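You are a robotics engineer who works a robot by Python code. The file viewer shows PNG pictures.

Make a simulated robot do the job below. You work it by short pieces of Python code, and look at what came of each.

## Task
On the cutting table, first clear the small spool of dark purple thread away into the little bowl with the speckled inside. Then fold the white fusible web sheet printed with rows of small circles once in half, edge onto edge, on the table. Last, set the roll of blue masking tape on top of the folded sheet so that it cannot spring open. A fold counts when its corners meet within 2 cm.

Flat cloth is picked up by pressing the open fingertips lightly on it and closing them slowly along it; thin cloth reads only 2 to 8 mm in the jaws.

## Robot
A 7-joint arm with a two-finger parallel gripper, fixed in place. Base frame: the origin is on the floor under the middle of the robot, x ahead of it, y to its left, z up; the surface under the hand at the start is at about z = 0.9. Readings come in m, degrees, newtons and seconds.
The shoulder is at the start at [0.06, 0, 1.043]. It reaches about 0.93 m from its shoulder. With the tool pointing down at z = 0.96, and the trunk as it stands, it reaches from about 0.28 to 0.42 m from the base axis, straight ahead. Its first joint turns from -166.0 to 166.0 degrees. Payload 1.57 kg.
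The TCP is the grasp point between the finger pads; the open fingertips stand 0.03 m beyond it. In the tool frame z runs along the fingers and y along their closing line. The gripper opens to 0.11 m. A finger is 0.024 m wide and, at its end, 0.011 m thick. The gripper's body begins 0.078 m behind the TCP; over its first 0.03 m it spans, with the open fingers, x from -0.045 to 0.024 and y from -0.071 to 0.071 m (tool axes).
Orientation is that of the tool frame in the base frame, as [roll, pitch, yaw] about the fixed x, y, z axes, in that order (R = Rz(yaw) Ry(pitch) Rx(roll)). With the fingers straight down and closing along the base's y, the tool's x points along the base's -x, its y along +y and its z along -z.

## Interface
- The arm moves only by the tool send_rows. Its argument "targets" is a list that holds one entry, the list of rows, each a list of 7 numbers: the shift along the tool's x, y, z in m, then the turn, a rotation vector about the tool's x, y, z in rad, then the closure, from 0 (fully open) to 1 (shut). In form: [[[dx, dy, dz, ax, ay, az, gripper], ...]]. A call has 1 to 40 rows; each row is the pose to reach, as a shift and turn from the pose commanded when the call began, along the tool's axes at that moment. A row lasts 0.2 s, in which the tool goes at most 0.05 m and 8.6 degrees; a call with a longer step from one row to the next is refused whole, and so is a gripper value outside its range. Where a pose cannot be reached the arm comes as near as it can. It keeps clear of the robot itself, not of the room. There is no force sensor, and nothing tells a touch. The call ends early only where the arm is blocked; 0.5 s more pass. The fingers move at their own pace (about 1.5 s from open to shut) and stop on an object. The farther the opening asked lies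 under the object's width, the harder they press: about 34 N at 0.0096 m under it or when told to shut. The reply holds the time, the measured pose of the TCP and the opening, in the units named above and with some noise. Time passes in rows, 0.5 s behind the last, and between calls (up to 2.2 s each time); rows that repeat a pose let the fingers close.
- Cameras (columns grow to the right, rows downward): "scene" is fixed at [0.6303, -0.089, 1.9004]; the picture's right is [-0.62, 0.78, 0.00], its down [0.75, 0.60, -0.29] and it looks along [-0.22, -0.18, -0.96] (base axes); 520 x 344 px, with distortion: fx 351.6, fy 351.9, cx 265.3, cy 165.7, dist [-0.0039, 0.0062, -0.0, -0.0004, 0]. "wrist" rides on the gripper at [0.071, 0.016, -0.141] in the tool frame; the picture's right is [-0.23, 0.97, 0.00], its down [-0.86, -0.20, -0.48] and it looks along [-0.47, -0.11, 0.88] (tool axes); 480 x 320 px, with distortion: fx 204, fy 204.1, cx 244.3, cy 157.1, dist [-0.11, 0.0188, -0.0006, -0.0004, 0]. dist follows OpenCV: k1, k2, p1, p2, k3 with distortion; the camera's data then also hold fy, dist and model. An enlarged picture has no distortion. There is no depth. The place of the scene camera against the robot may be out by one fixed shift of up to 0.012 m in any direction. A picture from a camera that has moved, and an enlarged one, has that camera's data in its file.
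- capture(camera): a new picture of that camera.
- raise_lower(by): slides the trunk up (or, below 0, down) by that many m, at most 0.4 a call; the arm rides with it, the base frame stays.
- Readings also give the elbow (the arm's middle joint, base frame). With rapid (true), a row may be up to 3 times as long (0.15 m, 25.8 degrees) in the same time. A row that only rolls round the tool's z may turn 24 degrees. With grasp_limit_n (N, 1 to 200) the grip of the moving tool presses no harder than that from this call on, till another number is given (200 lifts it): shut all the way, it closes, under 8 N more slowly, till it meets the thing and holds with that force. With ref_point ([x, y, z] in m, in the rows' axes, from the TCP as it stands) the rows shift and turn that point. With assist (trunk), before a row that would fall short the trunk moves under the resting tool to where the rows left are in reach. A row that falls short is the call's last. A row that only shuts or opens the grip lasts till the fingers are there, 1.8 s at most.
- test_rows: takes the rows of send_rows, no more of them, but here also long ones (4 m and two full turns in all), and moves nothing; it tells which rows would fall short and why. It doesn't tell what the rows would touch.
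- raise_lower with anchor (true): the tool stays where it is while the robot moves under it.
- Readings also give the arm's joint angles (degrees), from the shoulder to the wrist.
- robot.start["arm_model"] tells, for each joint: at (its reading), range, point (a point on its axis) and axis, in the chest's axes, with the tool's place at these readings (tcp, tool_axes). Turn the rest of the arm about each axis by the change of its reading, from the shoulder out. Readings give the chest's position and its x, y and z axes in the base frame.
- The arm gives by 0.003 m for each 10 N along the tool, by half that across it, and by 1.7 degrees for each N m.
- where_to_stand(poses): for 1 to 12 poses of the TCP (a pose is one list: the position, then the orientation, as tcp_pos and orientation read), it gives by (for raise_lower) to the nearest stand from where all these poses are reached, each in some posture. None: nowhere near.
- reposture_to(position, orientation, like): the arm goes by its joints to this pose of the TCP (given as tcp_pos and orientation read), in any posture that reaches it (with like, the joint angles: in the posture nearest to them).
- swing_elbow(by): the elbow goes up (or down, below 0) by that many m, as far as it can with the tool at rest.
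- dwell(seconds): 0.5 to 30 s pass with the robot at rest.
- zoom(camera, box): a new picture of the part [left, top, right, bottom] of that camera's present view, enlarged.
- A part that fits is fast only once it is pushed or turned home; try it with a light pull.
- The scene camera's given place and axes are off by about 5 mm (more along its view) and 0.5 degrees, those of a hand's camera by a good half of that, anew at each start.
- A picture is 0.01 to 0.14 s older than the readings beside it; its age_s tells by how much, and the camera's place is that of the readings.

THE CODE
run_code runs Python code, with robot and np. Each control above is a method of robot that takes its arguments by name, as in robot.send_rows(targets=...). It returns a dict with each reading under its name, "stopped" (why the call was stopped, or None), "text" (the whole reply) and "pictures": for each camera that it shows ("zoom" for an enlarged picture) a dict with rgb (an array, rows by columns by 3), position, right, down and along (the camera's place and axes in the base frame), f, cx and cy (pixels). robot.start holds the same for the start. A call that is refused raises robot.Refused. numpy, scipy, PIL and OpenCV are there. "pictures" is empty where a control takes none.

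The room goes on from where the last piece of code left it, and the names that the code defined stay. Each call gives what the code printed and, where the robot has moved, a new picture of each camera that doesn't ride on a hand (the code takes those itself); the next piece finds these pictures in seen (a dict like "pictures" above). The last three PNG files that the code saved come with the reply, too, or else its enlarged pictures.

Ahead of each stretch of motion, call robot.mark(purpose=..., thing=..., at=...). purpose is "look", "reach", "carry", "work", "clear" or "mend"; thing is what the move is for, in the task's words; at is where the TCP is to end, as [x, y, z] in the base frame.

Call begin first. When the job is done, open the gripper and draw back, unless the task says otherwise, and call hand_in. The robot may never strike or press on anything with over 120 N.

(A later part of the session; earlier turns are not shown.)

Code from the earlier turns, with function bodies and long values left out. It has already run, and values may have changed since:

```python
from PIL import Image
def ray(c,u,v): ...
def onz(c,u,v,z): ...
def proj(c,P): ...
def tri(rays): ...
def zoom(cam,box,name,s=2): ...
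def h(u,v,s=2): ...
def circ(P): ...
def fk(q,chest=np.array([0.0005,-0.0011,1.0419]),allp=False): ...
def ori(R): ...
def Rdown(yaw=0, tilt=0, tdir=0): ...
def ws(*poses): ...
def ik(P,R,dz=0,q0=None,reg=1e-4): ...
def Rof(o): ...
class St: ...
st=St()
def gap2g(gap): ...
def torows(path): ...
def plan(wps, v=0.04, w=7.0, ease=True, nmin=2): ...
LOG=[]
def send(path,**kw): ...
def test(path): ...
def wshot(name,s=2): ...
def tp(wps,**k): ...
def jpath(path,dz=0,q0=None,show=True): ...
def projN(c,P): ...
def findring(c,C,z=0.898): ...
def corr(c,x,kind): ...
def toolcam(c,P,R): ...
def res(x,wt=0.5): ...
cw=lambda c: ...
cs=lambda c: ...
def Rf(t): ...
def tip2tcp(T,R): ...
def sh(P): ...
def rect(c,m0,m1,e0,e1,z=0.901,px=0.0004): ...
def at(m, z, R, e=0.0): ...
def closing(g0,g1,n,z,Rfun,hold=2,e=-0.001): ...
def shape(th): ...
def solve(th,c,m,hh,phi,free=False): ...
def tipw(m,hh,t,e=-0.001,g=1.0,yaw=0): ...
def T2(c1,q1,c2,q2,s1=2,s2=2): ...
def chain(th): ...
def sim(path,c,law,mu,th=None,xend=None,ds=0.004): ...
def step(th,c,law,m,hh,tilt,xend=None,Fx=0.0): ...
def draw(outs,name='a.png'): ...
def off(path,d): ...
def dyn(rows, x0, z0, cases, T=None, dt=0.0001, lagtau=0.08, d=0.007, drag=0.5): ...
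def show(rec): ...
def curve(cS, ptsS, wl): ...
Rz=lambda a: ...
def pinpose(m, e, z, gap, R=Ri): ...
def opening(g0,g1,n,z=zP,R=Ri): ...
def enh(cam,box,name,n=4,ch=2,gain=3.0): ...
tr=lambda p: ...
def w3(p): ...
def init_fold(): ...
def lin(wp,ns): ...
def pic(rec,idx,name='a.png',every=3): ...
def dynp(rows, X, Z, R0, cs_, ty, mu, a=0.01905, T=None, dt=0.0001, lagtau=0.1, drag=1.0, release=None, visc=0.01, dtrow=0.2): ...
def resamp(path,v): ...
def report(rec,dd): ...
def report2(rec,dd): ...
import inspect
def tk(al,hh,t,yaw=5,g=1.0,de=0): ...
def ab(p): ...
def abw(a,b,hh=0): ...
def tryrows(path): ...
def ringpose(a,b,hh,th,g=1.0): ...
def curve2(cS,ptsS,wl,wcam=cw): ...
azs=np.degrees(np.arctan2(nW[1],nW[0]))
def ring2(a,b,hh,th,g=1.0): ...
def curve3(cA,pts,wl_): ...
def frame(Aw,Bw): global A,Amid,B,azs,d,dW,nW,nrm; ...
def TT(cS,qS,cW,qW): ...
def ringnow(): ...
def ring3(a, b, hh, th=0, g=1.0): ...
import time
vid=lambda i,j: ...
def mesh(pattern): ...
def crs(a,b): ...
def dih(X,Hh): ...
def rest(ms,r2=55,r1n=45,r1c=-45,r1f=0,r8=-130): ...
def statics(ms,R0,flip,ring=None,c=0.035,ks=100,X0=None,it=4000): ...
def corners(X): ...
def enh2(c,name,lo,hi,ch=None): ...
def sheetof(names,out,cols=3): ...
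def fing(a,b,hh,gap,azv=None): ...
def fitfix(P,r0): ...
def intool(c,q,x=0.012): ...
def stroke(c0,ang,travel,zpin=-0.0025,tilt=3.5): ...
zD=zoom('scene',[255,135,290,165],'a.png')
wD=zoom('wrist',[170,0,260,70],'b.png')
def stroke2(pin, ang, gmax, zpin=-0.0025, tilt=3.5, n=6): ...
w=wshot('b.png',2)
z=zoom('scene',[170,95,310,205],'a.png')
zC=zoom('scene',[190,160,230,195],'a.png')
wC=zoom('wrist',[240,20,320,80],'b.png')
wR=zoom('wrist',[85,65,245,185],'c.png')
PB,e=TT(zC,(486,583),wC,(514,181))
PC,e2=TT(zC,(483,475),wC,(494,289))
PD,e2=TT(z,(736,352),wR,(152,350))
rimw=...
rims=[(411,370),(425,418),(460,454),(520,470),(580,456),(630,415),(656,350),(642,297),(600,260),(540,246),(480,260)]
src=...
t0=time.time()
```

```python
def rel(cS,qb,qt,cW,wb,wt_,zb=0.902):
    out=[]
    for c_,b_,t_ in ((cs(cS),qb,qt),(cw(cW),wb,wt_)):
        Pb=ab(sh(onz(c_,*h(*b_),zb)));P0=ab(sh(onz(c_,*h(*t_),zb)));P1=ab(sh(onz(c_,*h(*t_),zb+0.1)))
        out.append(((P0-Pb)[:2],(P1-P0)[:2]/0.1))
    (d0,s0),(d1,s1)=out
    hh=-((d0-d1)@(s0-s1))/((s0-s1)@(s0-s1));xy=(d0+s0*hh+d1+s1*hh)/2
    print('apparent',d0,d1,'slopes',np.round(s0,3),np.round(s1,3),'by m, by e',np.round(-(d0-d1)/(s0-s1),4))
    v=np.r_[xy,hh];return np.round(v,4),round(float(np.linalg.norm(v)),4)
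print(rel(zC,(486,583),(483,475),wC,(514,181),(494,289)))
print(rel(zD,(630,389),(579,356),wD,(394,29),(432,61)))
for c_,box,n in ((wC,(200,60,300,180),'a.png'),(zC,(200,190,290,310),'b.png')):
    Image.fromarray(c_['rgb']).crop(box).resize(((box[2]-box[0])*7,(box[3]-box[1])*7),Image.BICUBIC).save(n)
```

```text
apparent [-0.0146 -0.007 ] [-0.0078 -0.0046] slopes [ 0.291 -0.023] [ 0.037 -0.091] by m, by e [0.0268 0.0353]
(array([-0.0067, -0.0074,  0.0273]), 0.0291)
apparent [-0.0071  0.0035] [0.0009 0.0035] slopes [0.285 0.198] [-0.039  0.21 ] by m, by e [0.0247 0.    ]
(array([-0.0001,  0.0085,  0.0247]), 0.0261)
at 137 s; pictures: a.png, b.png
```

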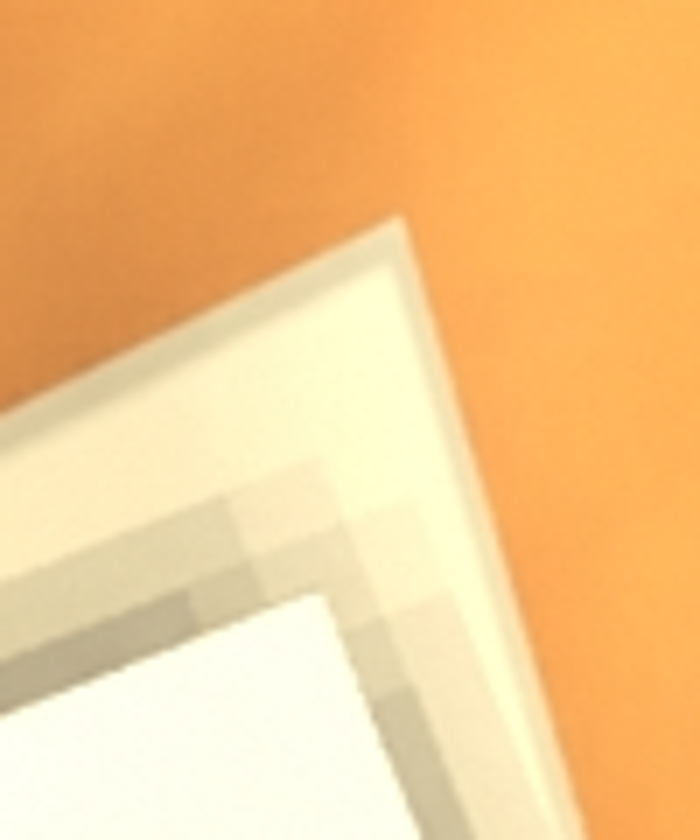

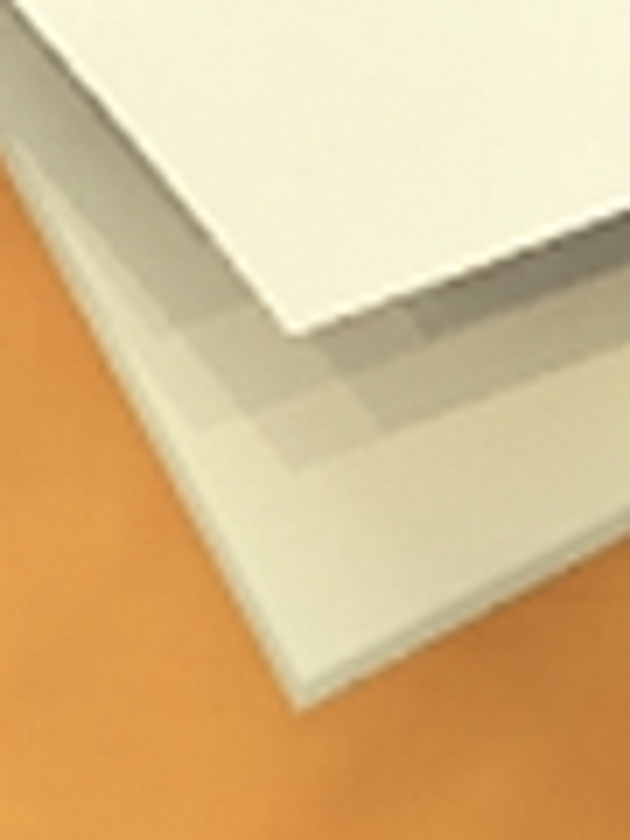

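```python
c=robot.capture(camera='scene')['pictures']['scene']
ze=zoom('scene',[240,90,460,260],'a.png')
for q in [(750,118),(850,190),(950,262),(1038,321)]: print(np.round(onz(cs(z),*h(*q),0.9),4))
for q in [(160,170),(105,160),(112,20),(90,420),(90,530)]: pass
q0=LOG[-1]['joint angles']
for yy in (-0.30,-0.36,-0.42,-0.48):
  for tl in (35,50):
    for yw in (90,-90):
        R=Rdown(yw,tl,0);T=np.array([0.228,yy,0.905]);P=T-0.03*R[:,2]
        q,e=ik(P,R,0.085,q0=q0,reg=1e-3);print(yy,tl,yw,np.round(q),round(e,4),'cam',np.round(P+R@[0.071,0.016,-0.141],3))
```

```text
[ 0.2393 -0.3467  0.9   ]
[ 0.2394 -0.2856  0.9   ]
[ 0.2395 -0.2256  0.9   ]
[ 0.2377 -0.1751  0.9   ]
-0.3 35 90 [ 72.   4.  95.  10.  84. 115. 101.] 0.121 cam [ 0.117 -0.371  1.036]
-0.3 35 -90 [ 98. -16.  45. 116. -42.  32.  16.] 0.0 cam [ 0.143 -0.229  1.054]
-0.3 50 90 [ 75.   4.  95.  11.  84. 115.  94.] 0.1494 cam [ 0.087 -0.371  1.003]
-0.3 50 -90 [110.  -7.  52. 110. -57.  31.   8.] 0.0 cam [ 0.107 -0.229  1.027]
-0.36 35 90 [ 74.   8.  95.   2.  84. 115. 102.] 0.0994 cam [ 0.117 -0.431  1.036]
-0.36 35 -90 [ 97.  -7.  46. 102. -43.  34.  20.] 0.0 cam [ 0.143 -0.289  1.054]
-0.36 50 90 [ 76.   9.  95.   2.  84. 115.  96.] 0.1317 cam [ 0.087 -0.431  1.003]
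-0.36 50 -90 [107.   2.  51.  96. -59.  32.  16.] 0.0 cam [ 0.107 -0.289  1.027]
-0.42 35 90 [ 76.  26.  75.   2.  84. 115. 101.] 0.0907 cam [ 0.117 -0.491  1.036]
-0.42 35 -90 [ 96.   4.  45.  88. -46.  37.  24.] 0.0 cam [ 0.143 -0.349  1.054]
-0.42 50 90 [ 77.  27.  75.   2.  84. 115.  96.] 0.1245 cam [ 0.087 -0.491  1.003]
-0.42 50 -90 [105.  13.  48.  83. -62.  33.  23.] 0.0 cam [ 0.107 -0.349  1.027]
-0.48 35 90 [ 77.  47.  51.   2.  84. 115. 102.] 0.0779 cam [ 0.117 -0.551  1.036]
-0.48 35 -90 [ 96.  16.  42.  74. -49.  40.  29.] 0.0 cam [ 0.143 -0.409  1.054]
-0.48 50 90 [ 78.  47.  51.   2.  84. 115.  98.] 0.1149 cam [ 0.087 -0.551  1.003]
-0.48 50 -90 [103.  26.  42.  69. -65.  35.  30.] 0.0 cam [ 0.107 -0.409  1.027]
at 137 s; pictures: a.png
```

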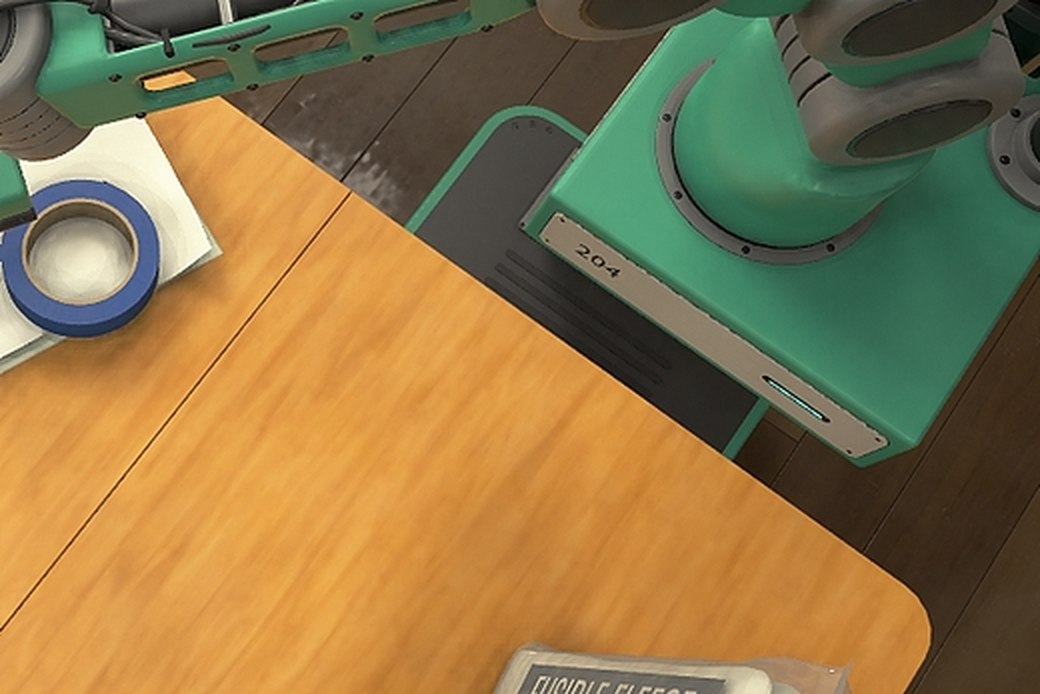

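```python
Cw=abw(-0.042,-0.0228); yaw0=azs+79+90-360
Rq=Rdown(yaw0); print(yaw0,Cw)
Gq=Cw+0.0472*Rq[:,1];Gq[2]=0.9035+0.0355
g=gap2g(0.04)
p=[(st.P*0.7+0.3*(Gq+[0,0,0.045]),Rq,gap2g(0.02)),(st.P*0.2+0.8*(Gq+[0,0,0.043]),Rq,gap2g(0.035)),(Gq+[0,0,0.04],Rq,g),(Gq+[0,0,0.036],Rq,g),(Gq+[0,0,0.022],Rq,g),(Gq+[0,0,0.007],Rq,g),(Gq,Rq,g),(Gq,Rq,1.0)]
test(p)
robot.mark(purpose='reach',thing='roll of blue masking tape',at=[float(x) for x in Gq])
r=send(p)
dyaw=180-azs; Cf=np.array([0.2394-0.034+0.042,-0.443,0.901])
def dragpose(f_,dz=-0.0013):
    R=Rdown(yaw0+dyaw*f_);C_=Cw*(1-f_)+Cf*f_;P=C_+0.0472*R[:,1];P[2]=Gq[2]+dz;return (P,R,1.0)
p=[dragpose(0)]+[dragpose(f_) for f_ in (0.02,0.06,0.11,0.15,0.17)]
test(p)
if r['finger_gap']>0.015 and not r['stopped']:
    robot.mark(purpose='mend',thing='white fusible web sheet',at=[float(x) for x in dragpose(1)[0]])
    r=send(p)
w=wshot('b.png',2)
z=zoom('scene',[170,80,330,215],'a.png')
```

```text
-123.14025742537734 [ 0.4056 -0.3423  0.901 ]
8 every row is in reach
t 139.9 tcp [0.4459, -0.3699, 0.9382] err mm [ 0.8 -1.8 -0.8] rot err [ 0.1 -0.1 -0.1] gap 0.0191 stopped None q [43.9, 18.7, 34.2, 68.0, -0.2, 59.2, 79.5] trunk [-0.534, 0.056]
6 every row is in reach
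t 141.6 tcp [0.4253, -0.3721, 0.9368] err mm [ 0.8 -1.2 -0.9] rot err [ 0.2  0.4 -0.2] gap 0.0192 stopped None q [45.4, 16.1, 35.2, 70.9, 0.0, 58.1, 58.8] trunk [-0.534, 0.056]
at 142 s; pictures: scene, b.png, a.png
```

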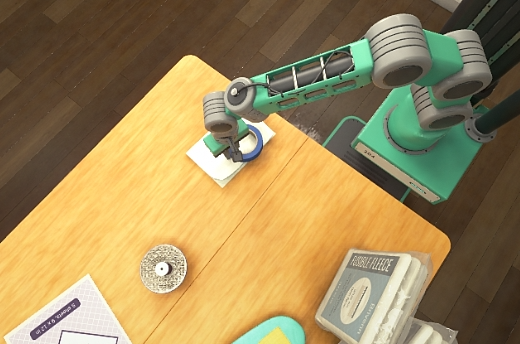

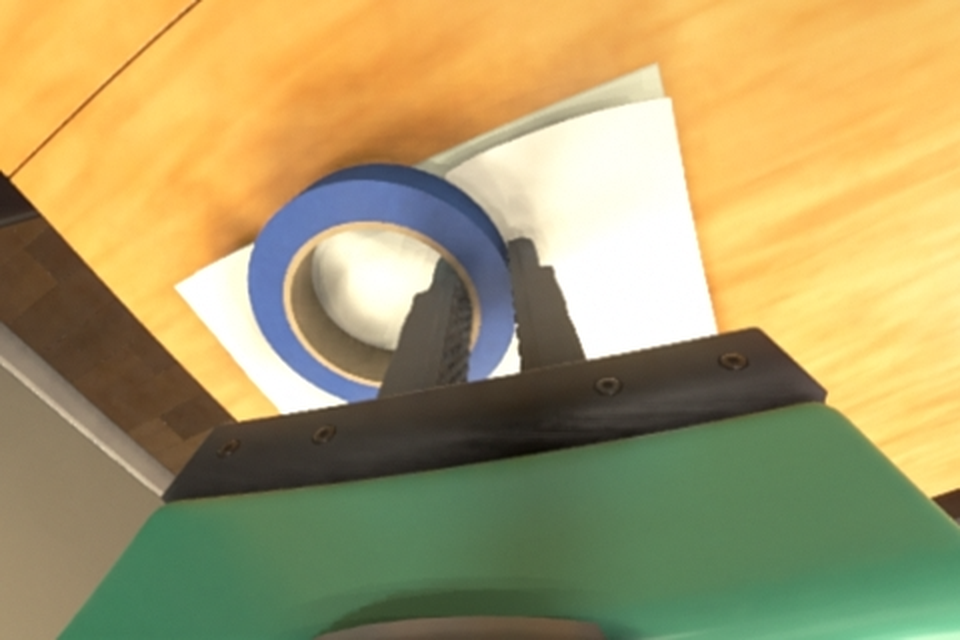

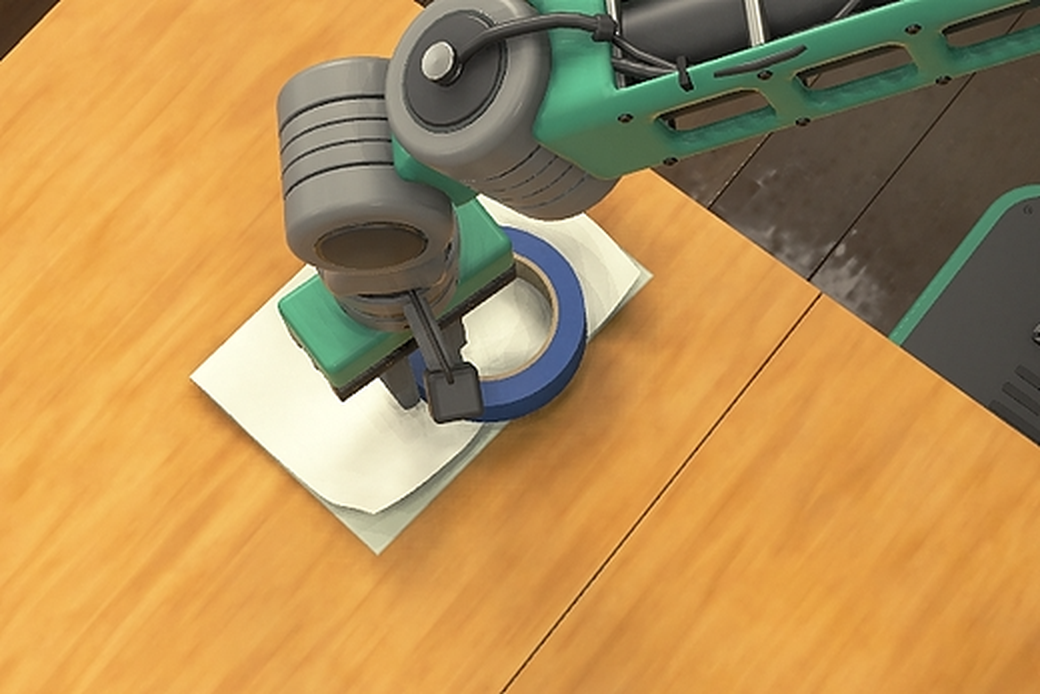

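```python
azprev=azs
frame(onz(cs(z),*h(654,274),0.901),onz(cs(z),*h(378,554),0.901))
print('turned',azs-azprev,'hand',dyaw*0.17)
Ph=np.array(LOG[-1]['tcp_pos']);Rh=Rof(LOG[-1]['orientation'])
print('tcp',ab(sh(Ph)),'B wrist',ab(sh(onz(cw(w),*h(657,64),0.901))))
rimw=[(248,280),(265,222),(310,188),(380,178),(440,195),(490,235)]
rinw=[(292,298),(303,258),(335,236),(380,229),(425,243),(455,270),(350,374),(310,345)]
for zz in (0.925,0.928,0.931): print(zz,fitfix([onz(cw(w),*h(*q),zz) for q in rimw],0.0565),fitfix([onz(cw(w),*h(*q),zz) for q in rinw],0.038))
print('fold far',ab(sh(onz(cs(z),*h(190,378),0.906))))
# end pose: rigid motion of the sheet to the target
rot=180-azs; Mw=abw(0,0); Mf=np.array([0.2394-0.034,-0.42,0.901])
Pc,Rc=st.P.copy(),st.R.copy(); Cc=Pc-0.0472*Rc[:,1]
Cend=Mf+Rz(rot)@(Cc-Mw);print(rot,Cc,Cend)
def drag2(f_):
    R=Rz(rot*f_)@Rc;P=Cc*(1-f_)+Cend*f_+0.0472*R[:,1];P[2]=Pc[2];return (P,R,1.0)
sp=np.array([0.3,0.7]+[1]*12+[0.7,0.4,0.15]);fs=np.cumsum(sp)/sp.sum()
pd_=[drag2(f_) for f_ in fs];test(pd_)
o=jpath(pd_[::4],dz=0.085,q0=LOG[-1]['joint angles'])
```

```text
A [ 0.1029 -0.1202  0.901 ] B [0.1413 0.1068 0.901 ] len 0.23025211395123582 azs 85.44038116998694
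turned 17.580638595364263 hand 19.063843762314146
tcp [-0.0535  0.0235  0.0358] B wrist [0.0015 0.1148 0.    ]
0.925 (array([-0.0429, -0.0256]), 0.00095) (array([-0.0445, -0.0262]), 0.00061)
0.928 (array([-0.0432, -0.0244]), 0.00065) (array([-0.0442, -0.0244]), 0.00061)
0.931 (array([-0.0435, -0.0232]), 0.00043) (array([-0.0438, -0.0226]), 0.00081)
fold far [-0.1511  0.1155  0.005 ]
94.55961883001306 [ 0.3787 -0.3594  0.9377] [ 0.2499 -0.444   0.9377]
17 every row is in reach
[ 0.422 -0.371  0.938] [46. 15. 36. 72. -0. 57. 56.] 0.0
[ 0.389 -0.373  0.938] [49. 11. 37. 77. -0. 56. 29.] 0.0
[ 0.343 -0.377  0.938] [53.  5. 39. 82. -0. 54. -2.] 0.0
[ 0.29  -0.388  0.938] [ 59.   1.  40.  87.  -0.  52. -35.] 0.0
[ 0.258 -0.397  0.938] [ 64.  -0.  40.  88.  -0.  52. -54.] 0.0
at 142 s; pictures: scene
```

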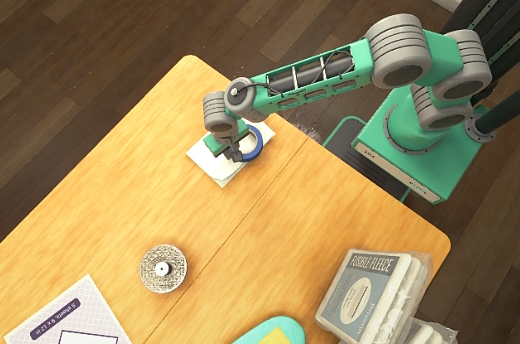

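```python
robot.mark(purpose='mend',thing='white fusible web sheet',at=[float(x) for x in pd_[-1][0]])
r=send(pd_)
w=wshot('b.png',2)
z=zoom('scene',[160,50,320,170],'a.png')
```

```text
t 145.3 tcp [0.2576, -0.3981, 0.9378] err mm [-0.1 -0.7  0.1] rot err [-0.   0.3  0. ] gap 0.0192 stopped None q [63.4, 0.4, 39.4, 88.2, 0.3, 52.1, -54.1] trunk [-0.534, 0.056]
at 145 s; pictures: scene, b.png, a.png
```

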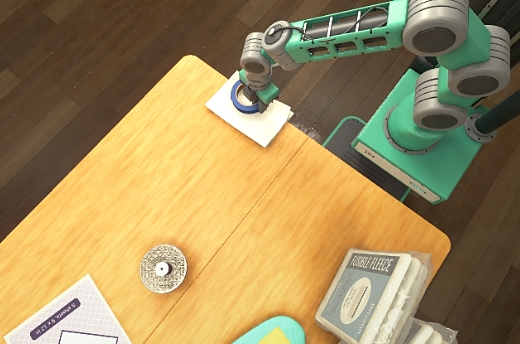

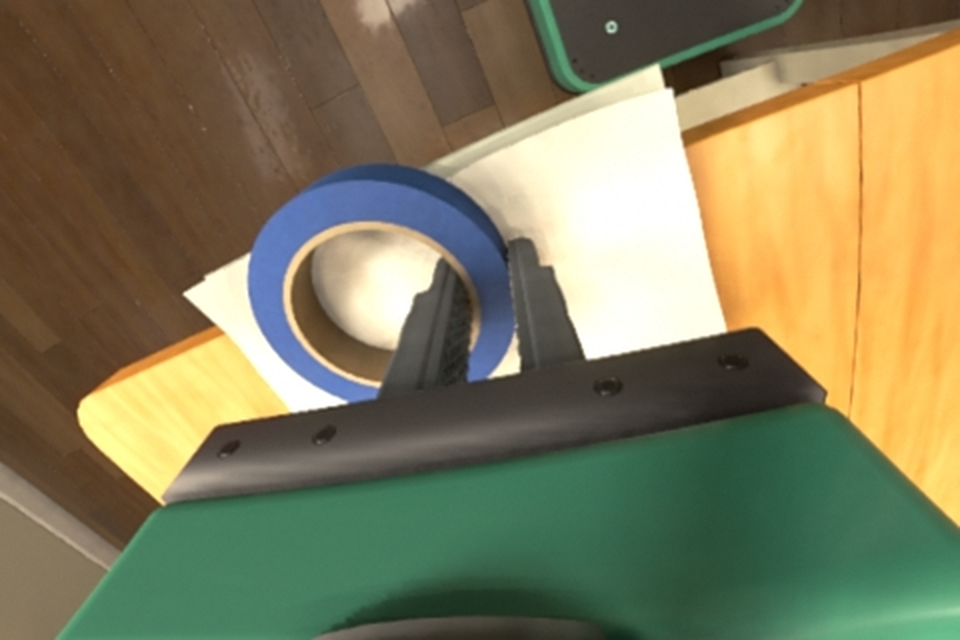

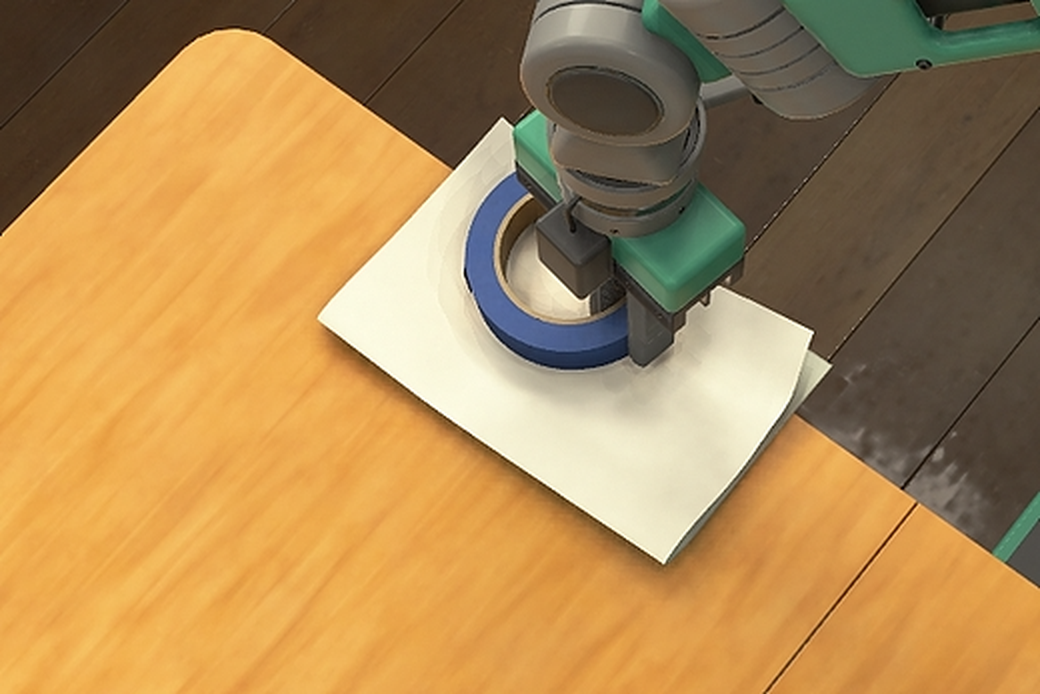

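```python
PB,e=TT(z,(833,367),w,(659,64));print('B',PB,e)
print('B on plane',onz(cs(z),*h(833,367),0.899),onz(cw(w),*h(659,64),0.899),'A',onz(cw(w),*h(204,276),0.899))
print('fold',onz(cs(z),*h(317,319),0.906),onz(cs(z),*h(665,565),0.906))
print('table edge scene',[np.round(onz(cs(z),*h(*q),0.9),4) for q in [(452,169),(300,60),(800,416),(916,503)]])
print('table edge wrist',[np.round(onz(cw(w),*h(*q),0.9),4) for q in [(685,146),(860,82),(224,334),(120,381)]])
# set-aside path and the grip poses
Rc=st.R.copy();Pc=st.P.copy()
Cs=np.array([0.375,-0.145]);Rs=Rdown(-14)
Ps=np.r_[Cs+0.0472*Rs[:2,1],Pc[2]-0.0028]
ps=plan([(Pc+[0,0,0.05],Rc,1.0),(Pc+[0.02,0.05,0.078],Rc,1.0),(Ps+[-0.01,-0.03,0.06],Rs,1.0),(Ps+[0,0,0.02],Rs,1.0),(Ps,Rs,1.0)],v=0.04,w=7)
test(ps); o=jpath(ps[::3]+ps[-1:],dz=0.085,q0=LOG[-1]['joint angles'])
```

```text
B [ 0.2048 -0.3049  0.8992] 0.0004
B on plane [ 0.2044 -0.3047  0.899 ] [ 0.2051 -0.3051  0.899 ] A [ 0.2073 -0.5338  0.899 ]
fold [ 0.3558 -0.5359  0.906 ] [ 0.3498 -0.3041  0.906 ]
table edge scene [array([ 0.2397, -0.5401,  0.9   ]), array([ 0.2399, -0.6508,  0.9   ]), array([ 0.2383, -0.3011,  0.9   ]), array([ 0.24  , -0.2239,  0.9   ])]
table edge wrist [array([ 0.2392, -0.3025,  0.9   ]), array([ 0.2396, -0.2249,  0.9   ]), array([ 0.2385, -0.5458,  0.9   ]), array([ 0.2385, -0.6362,  0.9   ])]
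13 every row is in reach
[ 0.258 -0.397  0.949] [ 64.  -1.  39.  89.  -0.  53. -54.] 0.0
[ 0.279 -0.345  1.016] [ 58. -12.  36.  95.  -0.  61. -48.] 0.0
[ 0.328 -0.239  1.011] [ 42. -21.  37. 106.  -0.  59. -30.] 0.0
[ 0.375 -0.133  0.996] [ 23. -23.  38. 109.  -0.  56.  -9.] 0.0
[ 0.386 -0.099  0.935] [ 17. -19.  43. 110.  -0.  47.  -3.] 0.0
[ 0.386 -0.099  0.935] [ 17. -19.  43. 110.  -0.  47.  -3.] 0.0
at 145 s; pictures: scene
```

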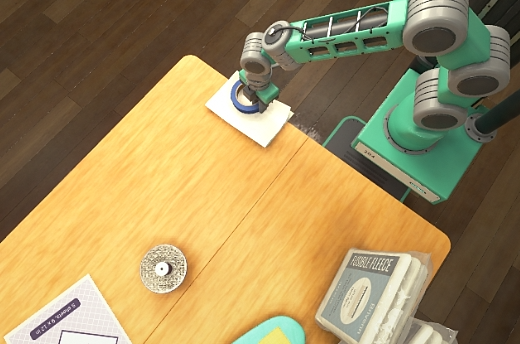

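```python
Ps=np.r_[Cs+0.0472*Rs[:2,1],0.9345]
ps=plan([(Pc+[0,0,0.062],Rc,1.0),(Pc+[0.025,0.05,0.088],Rc,1.0),(Ps+[-0.01,-0.03,0.065],Rs,1.0),(Ps+[0,0,0.02],Rs,1.0),(Ps,Rs,1.0)],v=0.035,w=7)
g=gap2g(0.04)
ps+=[(Ps,Rs,1.0),(Ps,Rs,g)]
robot.mark(purpose='mend',thing='roll of blue masking tape',at=[float(x) for x in Ps])
r=send(ps)
wS=wshot('c.png',2)
c=robot.capture(camera='scene')['pictures']['scene']
z=zoom('scene',[160,50,320,170],'a.png')
Rt=Rdown(-90,45,0);Tg=np.array([0.227,-0.419,0.903]);Pg=Tg-0.03*Rt[:,2]
pp=plan([(Ps+[0,0,0.045],Rs,g),(np.array([0.30,-0.26,1.03]),Rdown(-50,18,0),gap2g(0.06)),(Pg-0.085*Rt[:,2]+[0,0.02,0.01],Rt,gap2g(0.085)),(Pg-0.06*Rt[:,2],Rt,gap2g(0.085))],v=0.04,w=7.5)
test(pp); o=jpath(pp[::3]+pp[-1:],dz=0.085,q0=LOG[-1]['joint angles'])
```

```text
t 149.5 tcp [0.3866, -0.0976, 0.9326] err mm [ 0.2  1.6 -1.9] rot err [ 0.1 -0.   0.1] gap 0.0403 stopped None q [16.9, -18.8, 41.8, 109.9, -0.2, 47.2, -2.9] trunk [-0.534, 0.056]
17 every row is in reach
[ 0.386 -0.099  0.946] [ 17. -20.  41. 110.  -0.  48.  -3.] 0.0
[ 0.373 -0.128  1.006] [ 26. -28.  37. 114.  -6.  53.   4.] 0.0
[ 0.322 -0.226  1.028] [ 53. -31.  35. 116. -19.  50.   5.] 0.0
[ 0.255 -0.301  1.027] [ 82. -23.  34. 113. -39.  47.   9.] 0.0
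[ 0.17  -0.361  1.012] [106.  -6.  34. 104. -56.  46.  14.] 0.0
[ 0.157 -0.414  0.975] [110.  11.  33.  94. -61.  40.  23.] 0.0
[ 0.163 -0.419  0.967] [108.  12.  33.  93. -60.  39.  23.] 0.0
at 150 s; pictures: scene, c.png, a.png
```

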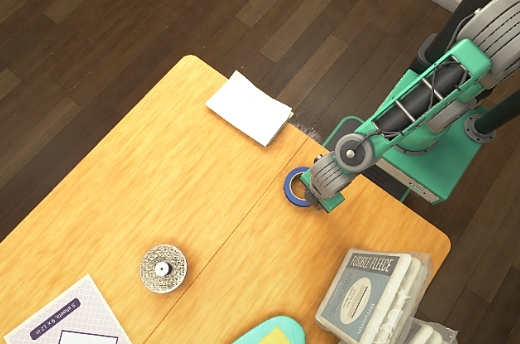

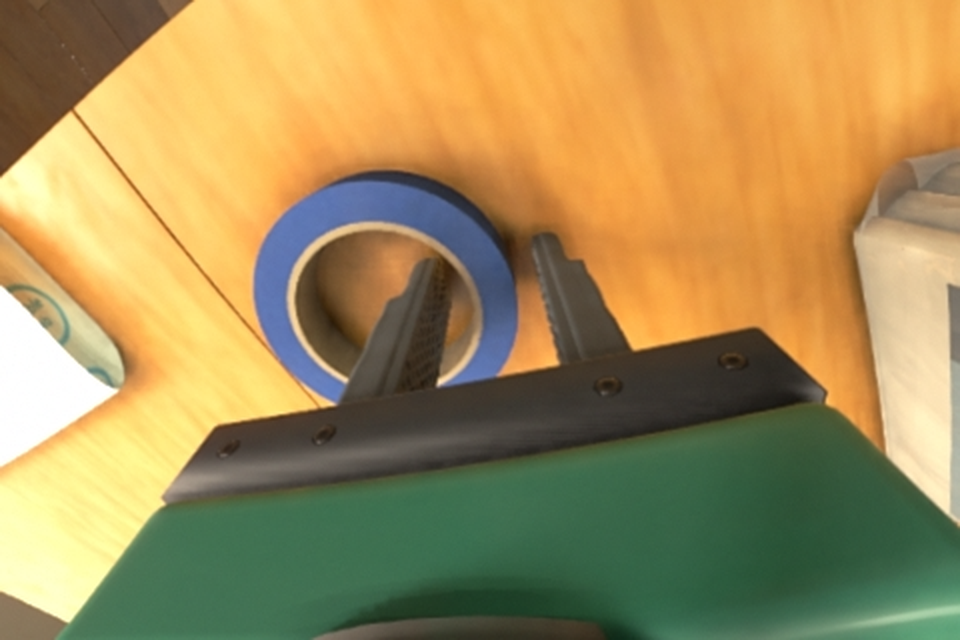

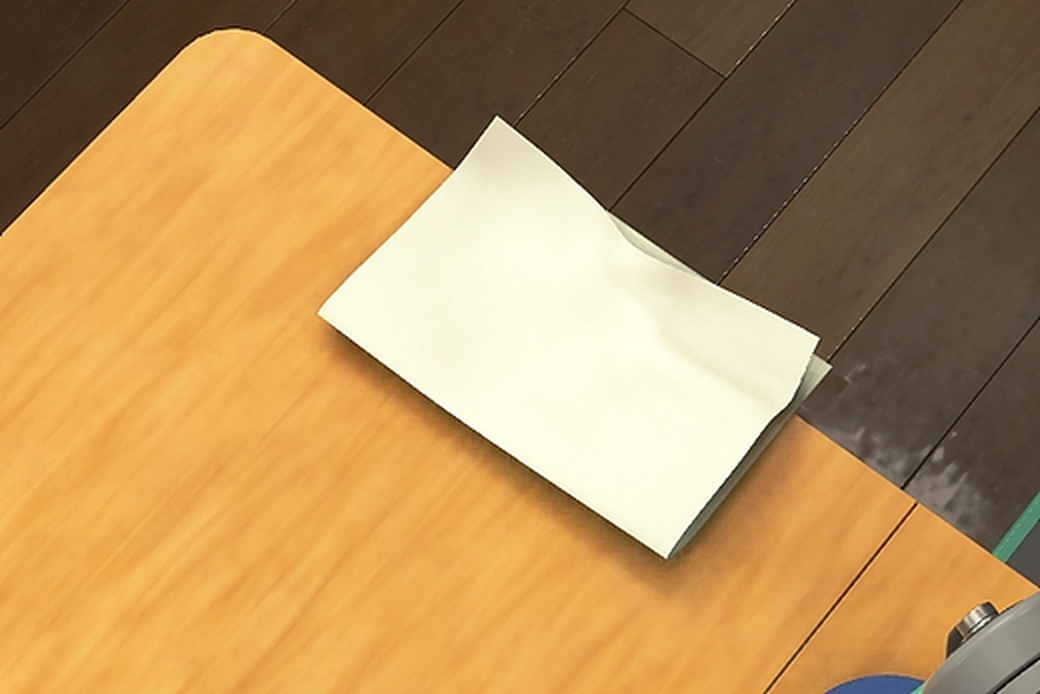

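```python
robot.mark(purpose='reach',thing='white fusible web sheet',at=[float(x) for x in Pg])
r=send(pp)
w=wshot('b.png',2)
z=zoom('scene',[180,40,320,160],'a.png')
wl=zoom('wrist',[170,60,370,200],'c.png')
```

```text
t 153.3 tcp [0.1632, -0.418, 0.9662] err mm [-0.2  1.  -0.4] rot err [-0.2  0.2  0.1] gap 0.0852 stopped None q [108.4, 11.8, 33.5, 92.8, -60.6, 39.7, 23.3] trunk [-0.534, 0.056]
at 153 s; pictures: scene, b.png, a.png, c.png
```

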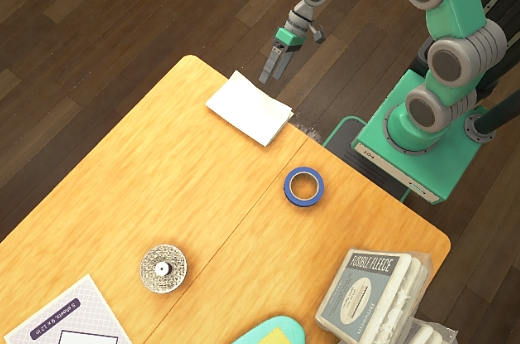

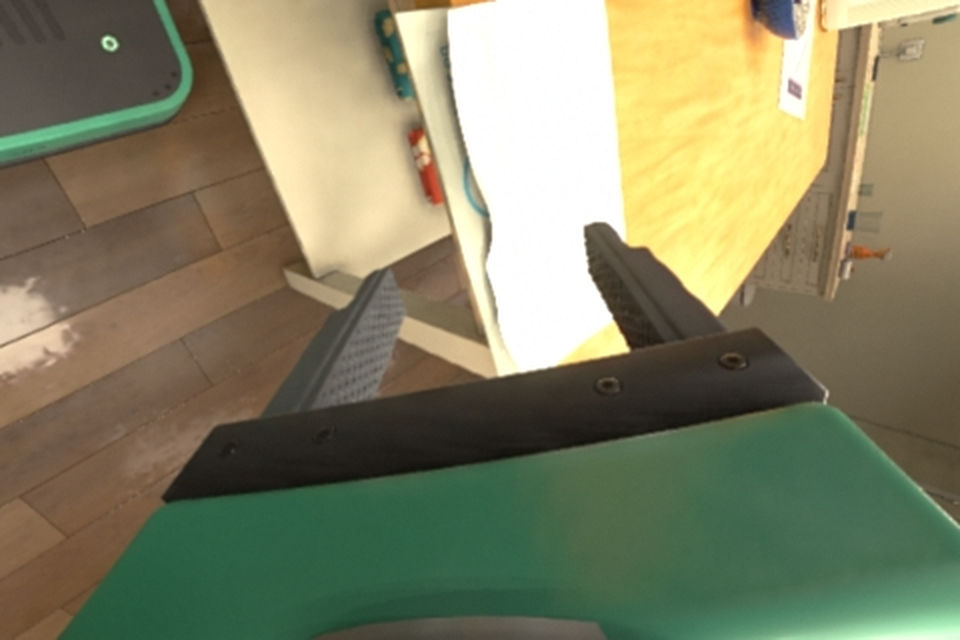

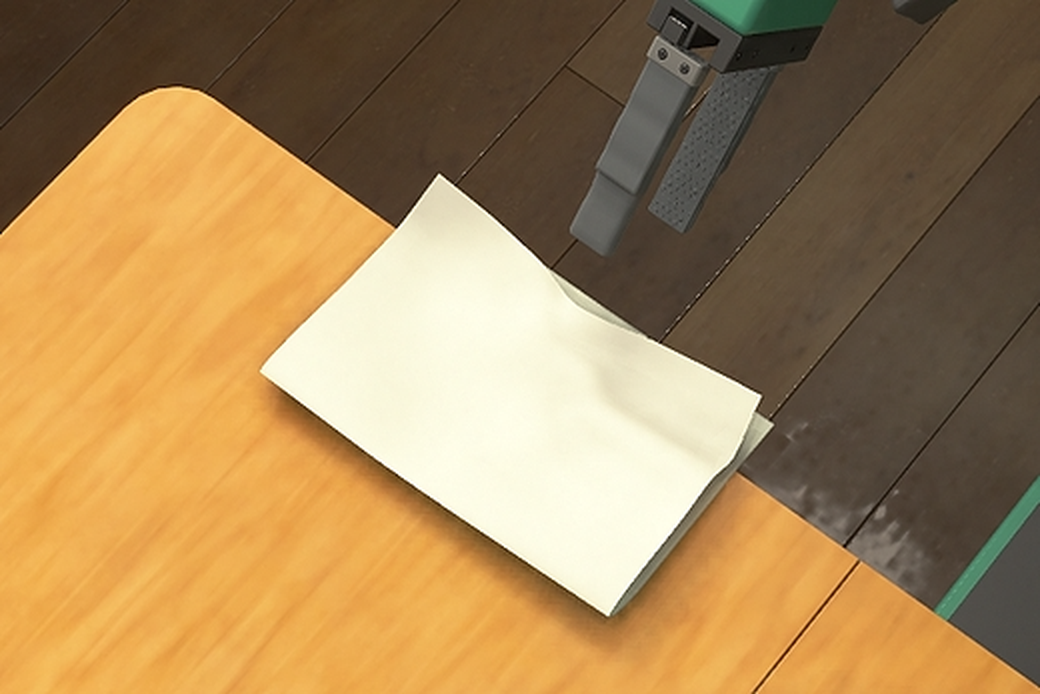

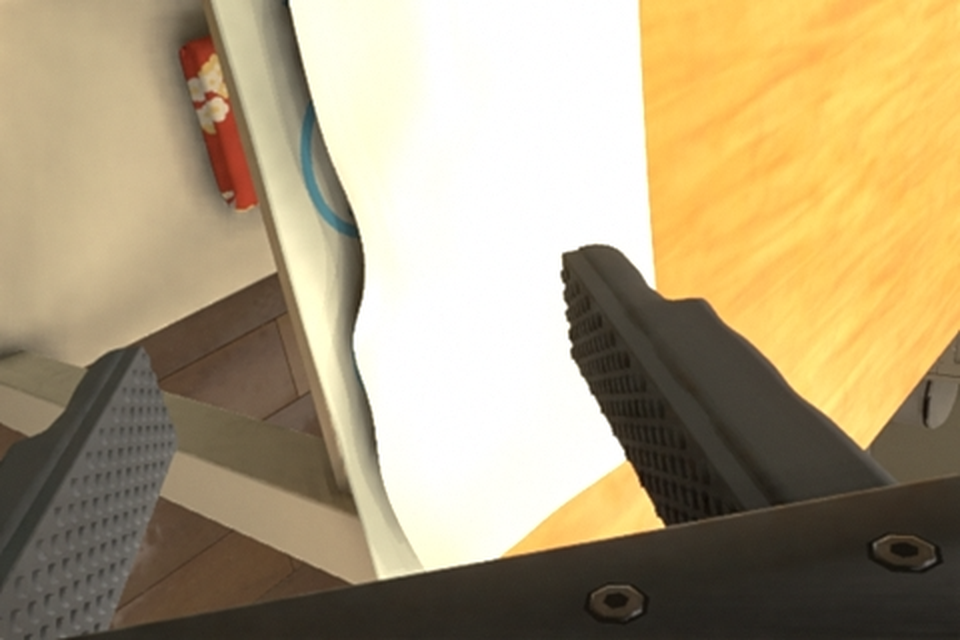

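```python
def curveW(cS,ptsS,wl_):
    R_w=[]
    for c,pts in wl_:
        pts=np.array(pts,float)
        for i in range(len(pts)-1):
            for f_ in np.linspace(0,1,25): R_w.append(ray(cw(c),*h(*(pts[i]*(1-f_)+pts[i+1]*f_))))
    for q in ptsS:
        rs_=ray(cs(cS),*h(*q));b=min((tri([rs_,rw]) for rw in R_w),key=lambda x:x[1][0]);print(q,np.round(b[0],4),round(b[1][0],4))
print('F edge');curveW(z,[(570,282),(600,302),(630,324)],[(wl,[(212,0),(240,110),(270,205),(305,330),(345,470),(378,578)])])
print('K edge');curveW(z,[(500,222),(550,270),(575,304),(600,318),(640,335),(700,363)],[(wl,[(289,0),(305,80),(330,155),(355,215),(364,270),(354,335),(368,400),(380,480),(398,535),(420,570)])])
print('B',TT(z,(774,425),w,(394,14)),'C',TT(z,(761,396),w,(449,10)))
```

```text
F edge
(570, 282) [ 0.206  -0.4433  0.8996] 0.0
(600, 302) [ 0.2055 -0.4229  0.8999] 0.0
(630, 324) [ 0.2056 -0.402   0.8996] 0.0001
K edge
(500, 222) [ 0.2076 -0.4901  0.9149] 0.0001
(550, 270) [ 0.2115 -0.4527  0.9103] 0.0002
(575, 304) [ 0.2171 -0.4309  0.9054] 0.0
(600, 318) [ 0.2186 -0.4124  0.9133] 0.0001
(640, 335) [ 0.2146 -0.3884  0.9166] 0.0001
(700, 363) [ 0.2093 -0.3524  0.9201] 0.0001
B (array([ 0.2044, -0.3039,  0.8992]), np.float64(0.0012)) C (array([ 0.2089, -0.3122,  0.9308]), np.float64(0.0012))
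at 153 s; pictures: none, as the robot has not moved
```

```python
Rt=Rdown(-90,56,0);yG=-0.419
def tp_(x,zz,gap,R=None):
    R=Rt if R is None else R
    return (np.array([x,yG,zz])-0.03*R[:,2],R,gap2g(gap) if gap>0 else 1.0)
p=[tp_(0.19,0.94,0.078,Rdown(-90,49,0)),tp_(0.20,0.932,0.07,Rdown(-90,54,0)),tp_(0.215,0.921,0.064),tp_(0.232,0.910,0.06),tp_(0.243,0.903,0.06),tp_(0.244,0.903,0.06),
   tp_(0.242,0.903,0.048),tp_(0.239,0.903,0.036),tp_(0.236,0.9035,0.024),tp_(0.233,0.904,0.012),tp_(0.232,0.904,0.006),tp_(0.232,0.904,0)]
test(p)
o=jpath(p[::3],dz=0.085,q0=LOG[-1]['joint angles'])
for P,R,g in p:
    gp=0.11*(1-g);print(np.round(P+R@[0,-gp/2,0.03],3),np.round(P+R@[0,gp/2,0.03],3))
```

```text
12 every row is in reach
[ 0.167 -0.419  0.96 ] [110.  15.  34.  91. -64.  38.  22.] 0.0
[ 0.207 -0.419  0.927] [107.  23.  37.  89. -66.  30.  20.] 0.0
[ 0.217 -0.419  0.92 ] [106.  23.  37.  89. -65.  29.  20.] 0.0
[ 0.208 -0.419  0.921] [107.  23.  37.  88. -66.  30.  19.] 0.0
[ 0.164 -0.419  0.911] [ 0.216 -0.419  0.969]
[ 0.179 -0.419  0.904] [ 0.221 -0.419  0.96 ]
[ 0.197 -0.419  0.894] [ 0.233 -0.419  0.948]
[ 0.215 -0.419  0.885] [ 0.249 -0.419  0.935]
[ 0.226 -0.419  0.878] [ 0.26  -0.419  0.928]
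[ 0.227 -0.419  0.878] [ 0.261 -0.419  0.928]
[ 0.229 -0.419  0.883] [ 0.255 -0.419  0.923]
[ 0.229 -0.419  0.888] [ 0.249 -0.419  0.918]
[ 0.229 -0.419  0.894] [ 0.243 -0.419  0.913]
[ 0.23  -0.419  0.899] [ 0.236 -0.419  0.909]
[ 0.23  -0.419  0.902] [ 0.234 -0.419  0.906]
[ 0.232 -0.419  0.904] [ 0.232 -0.419  0.904]
at 153 s; pictures: scene
```

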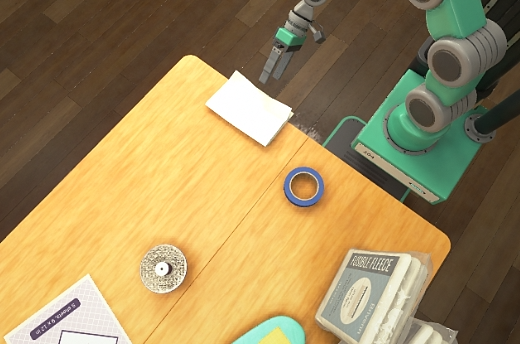

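```python
robot.mark(purpose='reach',thing='white fusible web sheet',at=[float(x) for x in p[-1][0]])
r=send(p+[p[-1]])
w=wshot('b.png',2)
z=zoom('scene',[180,40,320,160],'a.png')
wl=zoom('wrist',[170,0,330,170],'c.png')
```

```text
t 157.4 tcp [0.2076, -0.4189, 0.9228] err mm [0.5 0.1 2. ] rot err [-0.1 -0.4  0.2] gap 0.0016 stopped None q [107.1, 23.3, 36.7, 88.4, -66.7, 30.0, 19.9] trunk [-0.534, 0.056]
at 158 s; pictures: scene, b.png, a.png, c.png
```

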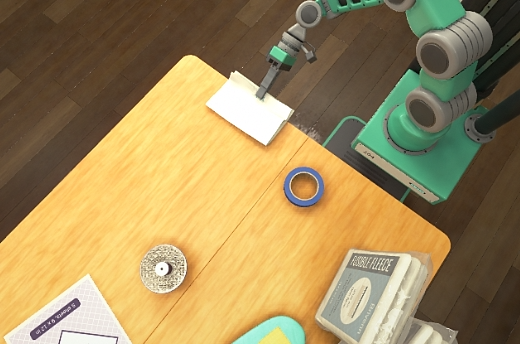

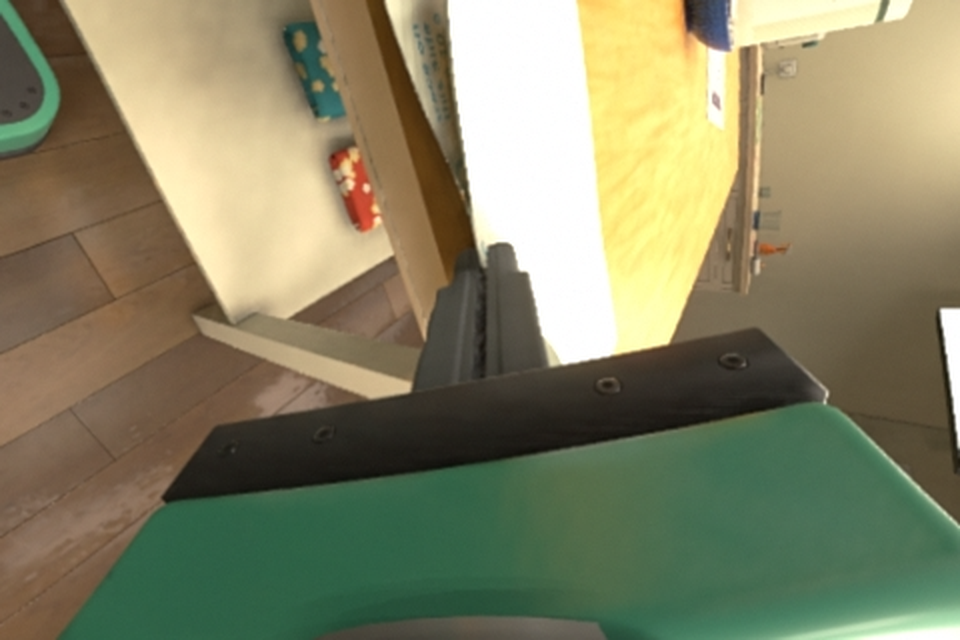

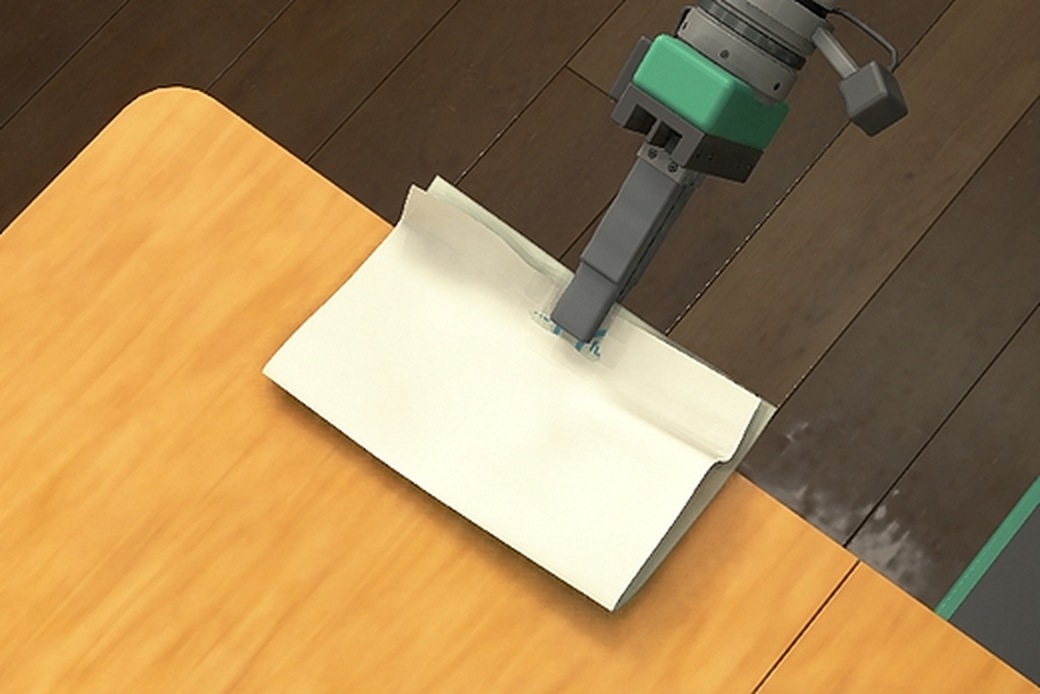

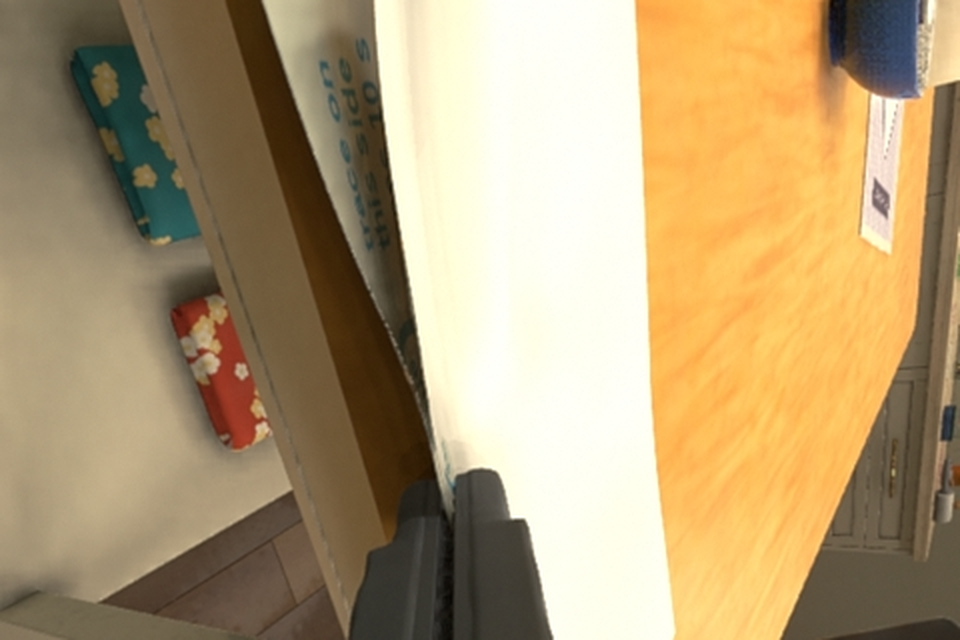

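```python
def tq(x,y,zz,yaw,tilt):
    R=Rdown(yaw,tilt,yaw+90);return (np.array([x,y,zz])-0.03*R[:,2],R,1.0)
Ph,Rh,_=tipw(0.005,0.16,6,e=0.01)
wps=[tq(0.238,yG,0.935,-90,50),tq(0.256,yG,0.977,-90,38),tq(0.287,yG,1.018,-88,22),tq(0.325,yG-0.002,1.052,-72,8),tq(0.365,-0.428,1.062,-42,0),(Ph,Rh,1.0)]
p=plan(wps,v=0.035,w=7.5)
test(p);o=jpath(p[::4]+p[-1:],dz=0.085,q0=LOG[-1]['joint angles'])
robot.mark(purpose='mend',thing='white fusible web sheet',at=[float(x) for x in Ph])
r=send(p)
w=wshot('b.png',2)
z=zoom('scene',[150,50,310,170],'a.png')
```

```text
18 every row is in reach
[ 0.209 -0.419  0.931] [106.  21.  37.  90. -65.  30.  21.] 0.0
[ 0.26  -0.419  1.03 ] [ 86.   1.  28.  94. -44.  46.  38.] 0.0
[ 0.323 -0.423  1.082] [ 65.   8.  22.  78. -23.  70.  27.] 0.0
[ 0.364 -0.428  1.092] [ 55.  14.  19.  70.  -1.  76. -11.] 0.0001
[ 0.393 -0.431  1.091] [ 48.  17.  16.  71.  15.  72. -47.] 0.0001
[ 0.394 -0.432  1.09 ] [ 48.  17.  16.  71.  16.  72. -49.] 0.0
t 162.0 tcp [0.3962, -0.4311, 1.0916] err mm [1.8 0.5 1.3] rot err [-0.   0.2 -0. ] gap 0.0016 stopped None q [47.2, 16.6, 19.1, 67.3, 18.2, 73.0, -50.6] trunk [-0.534, 0.056]
at 162 s; pictures: scene, b.png, a.png
```

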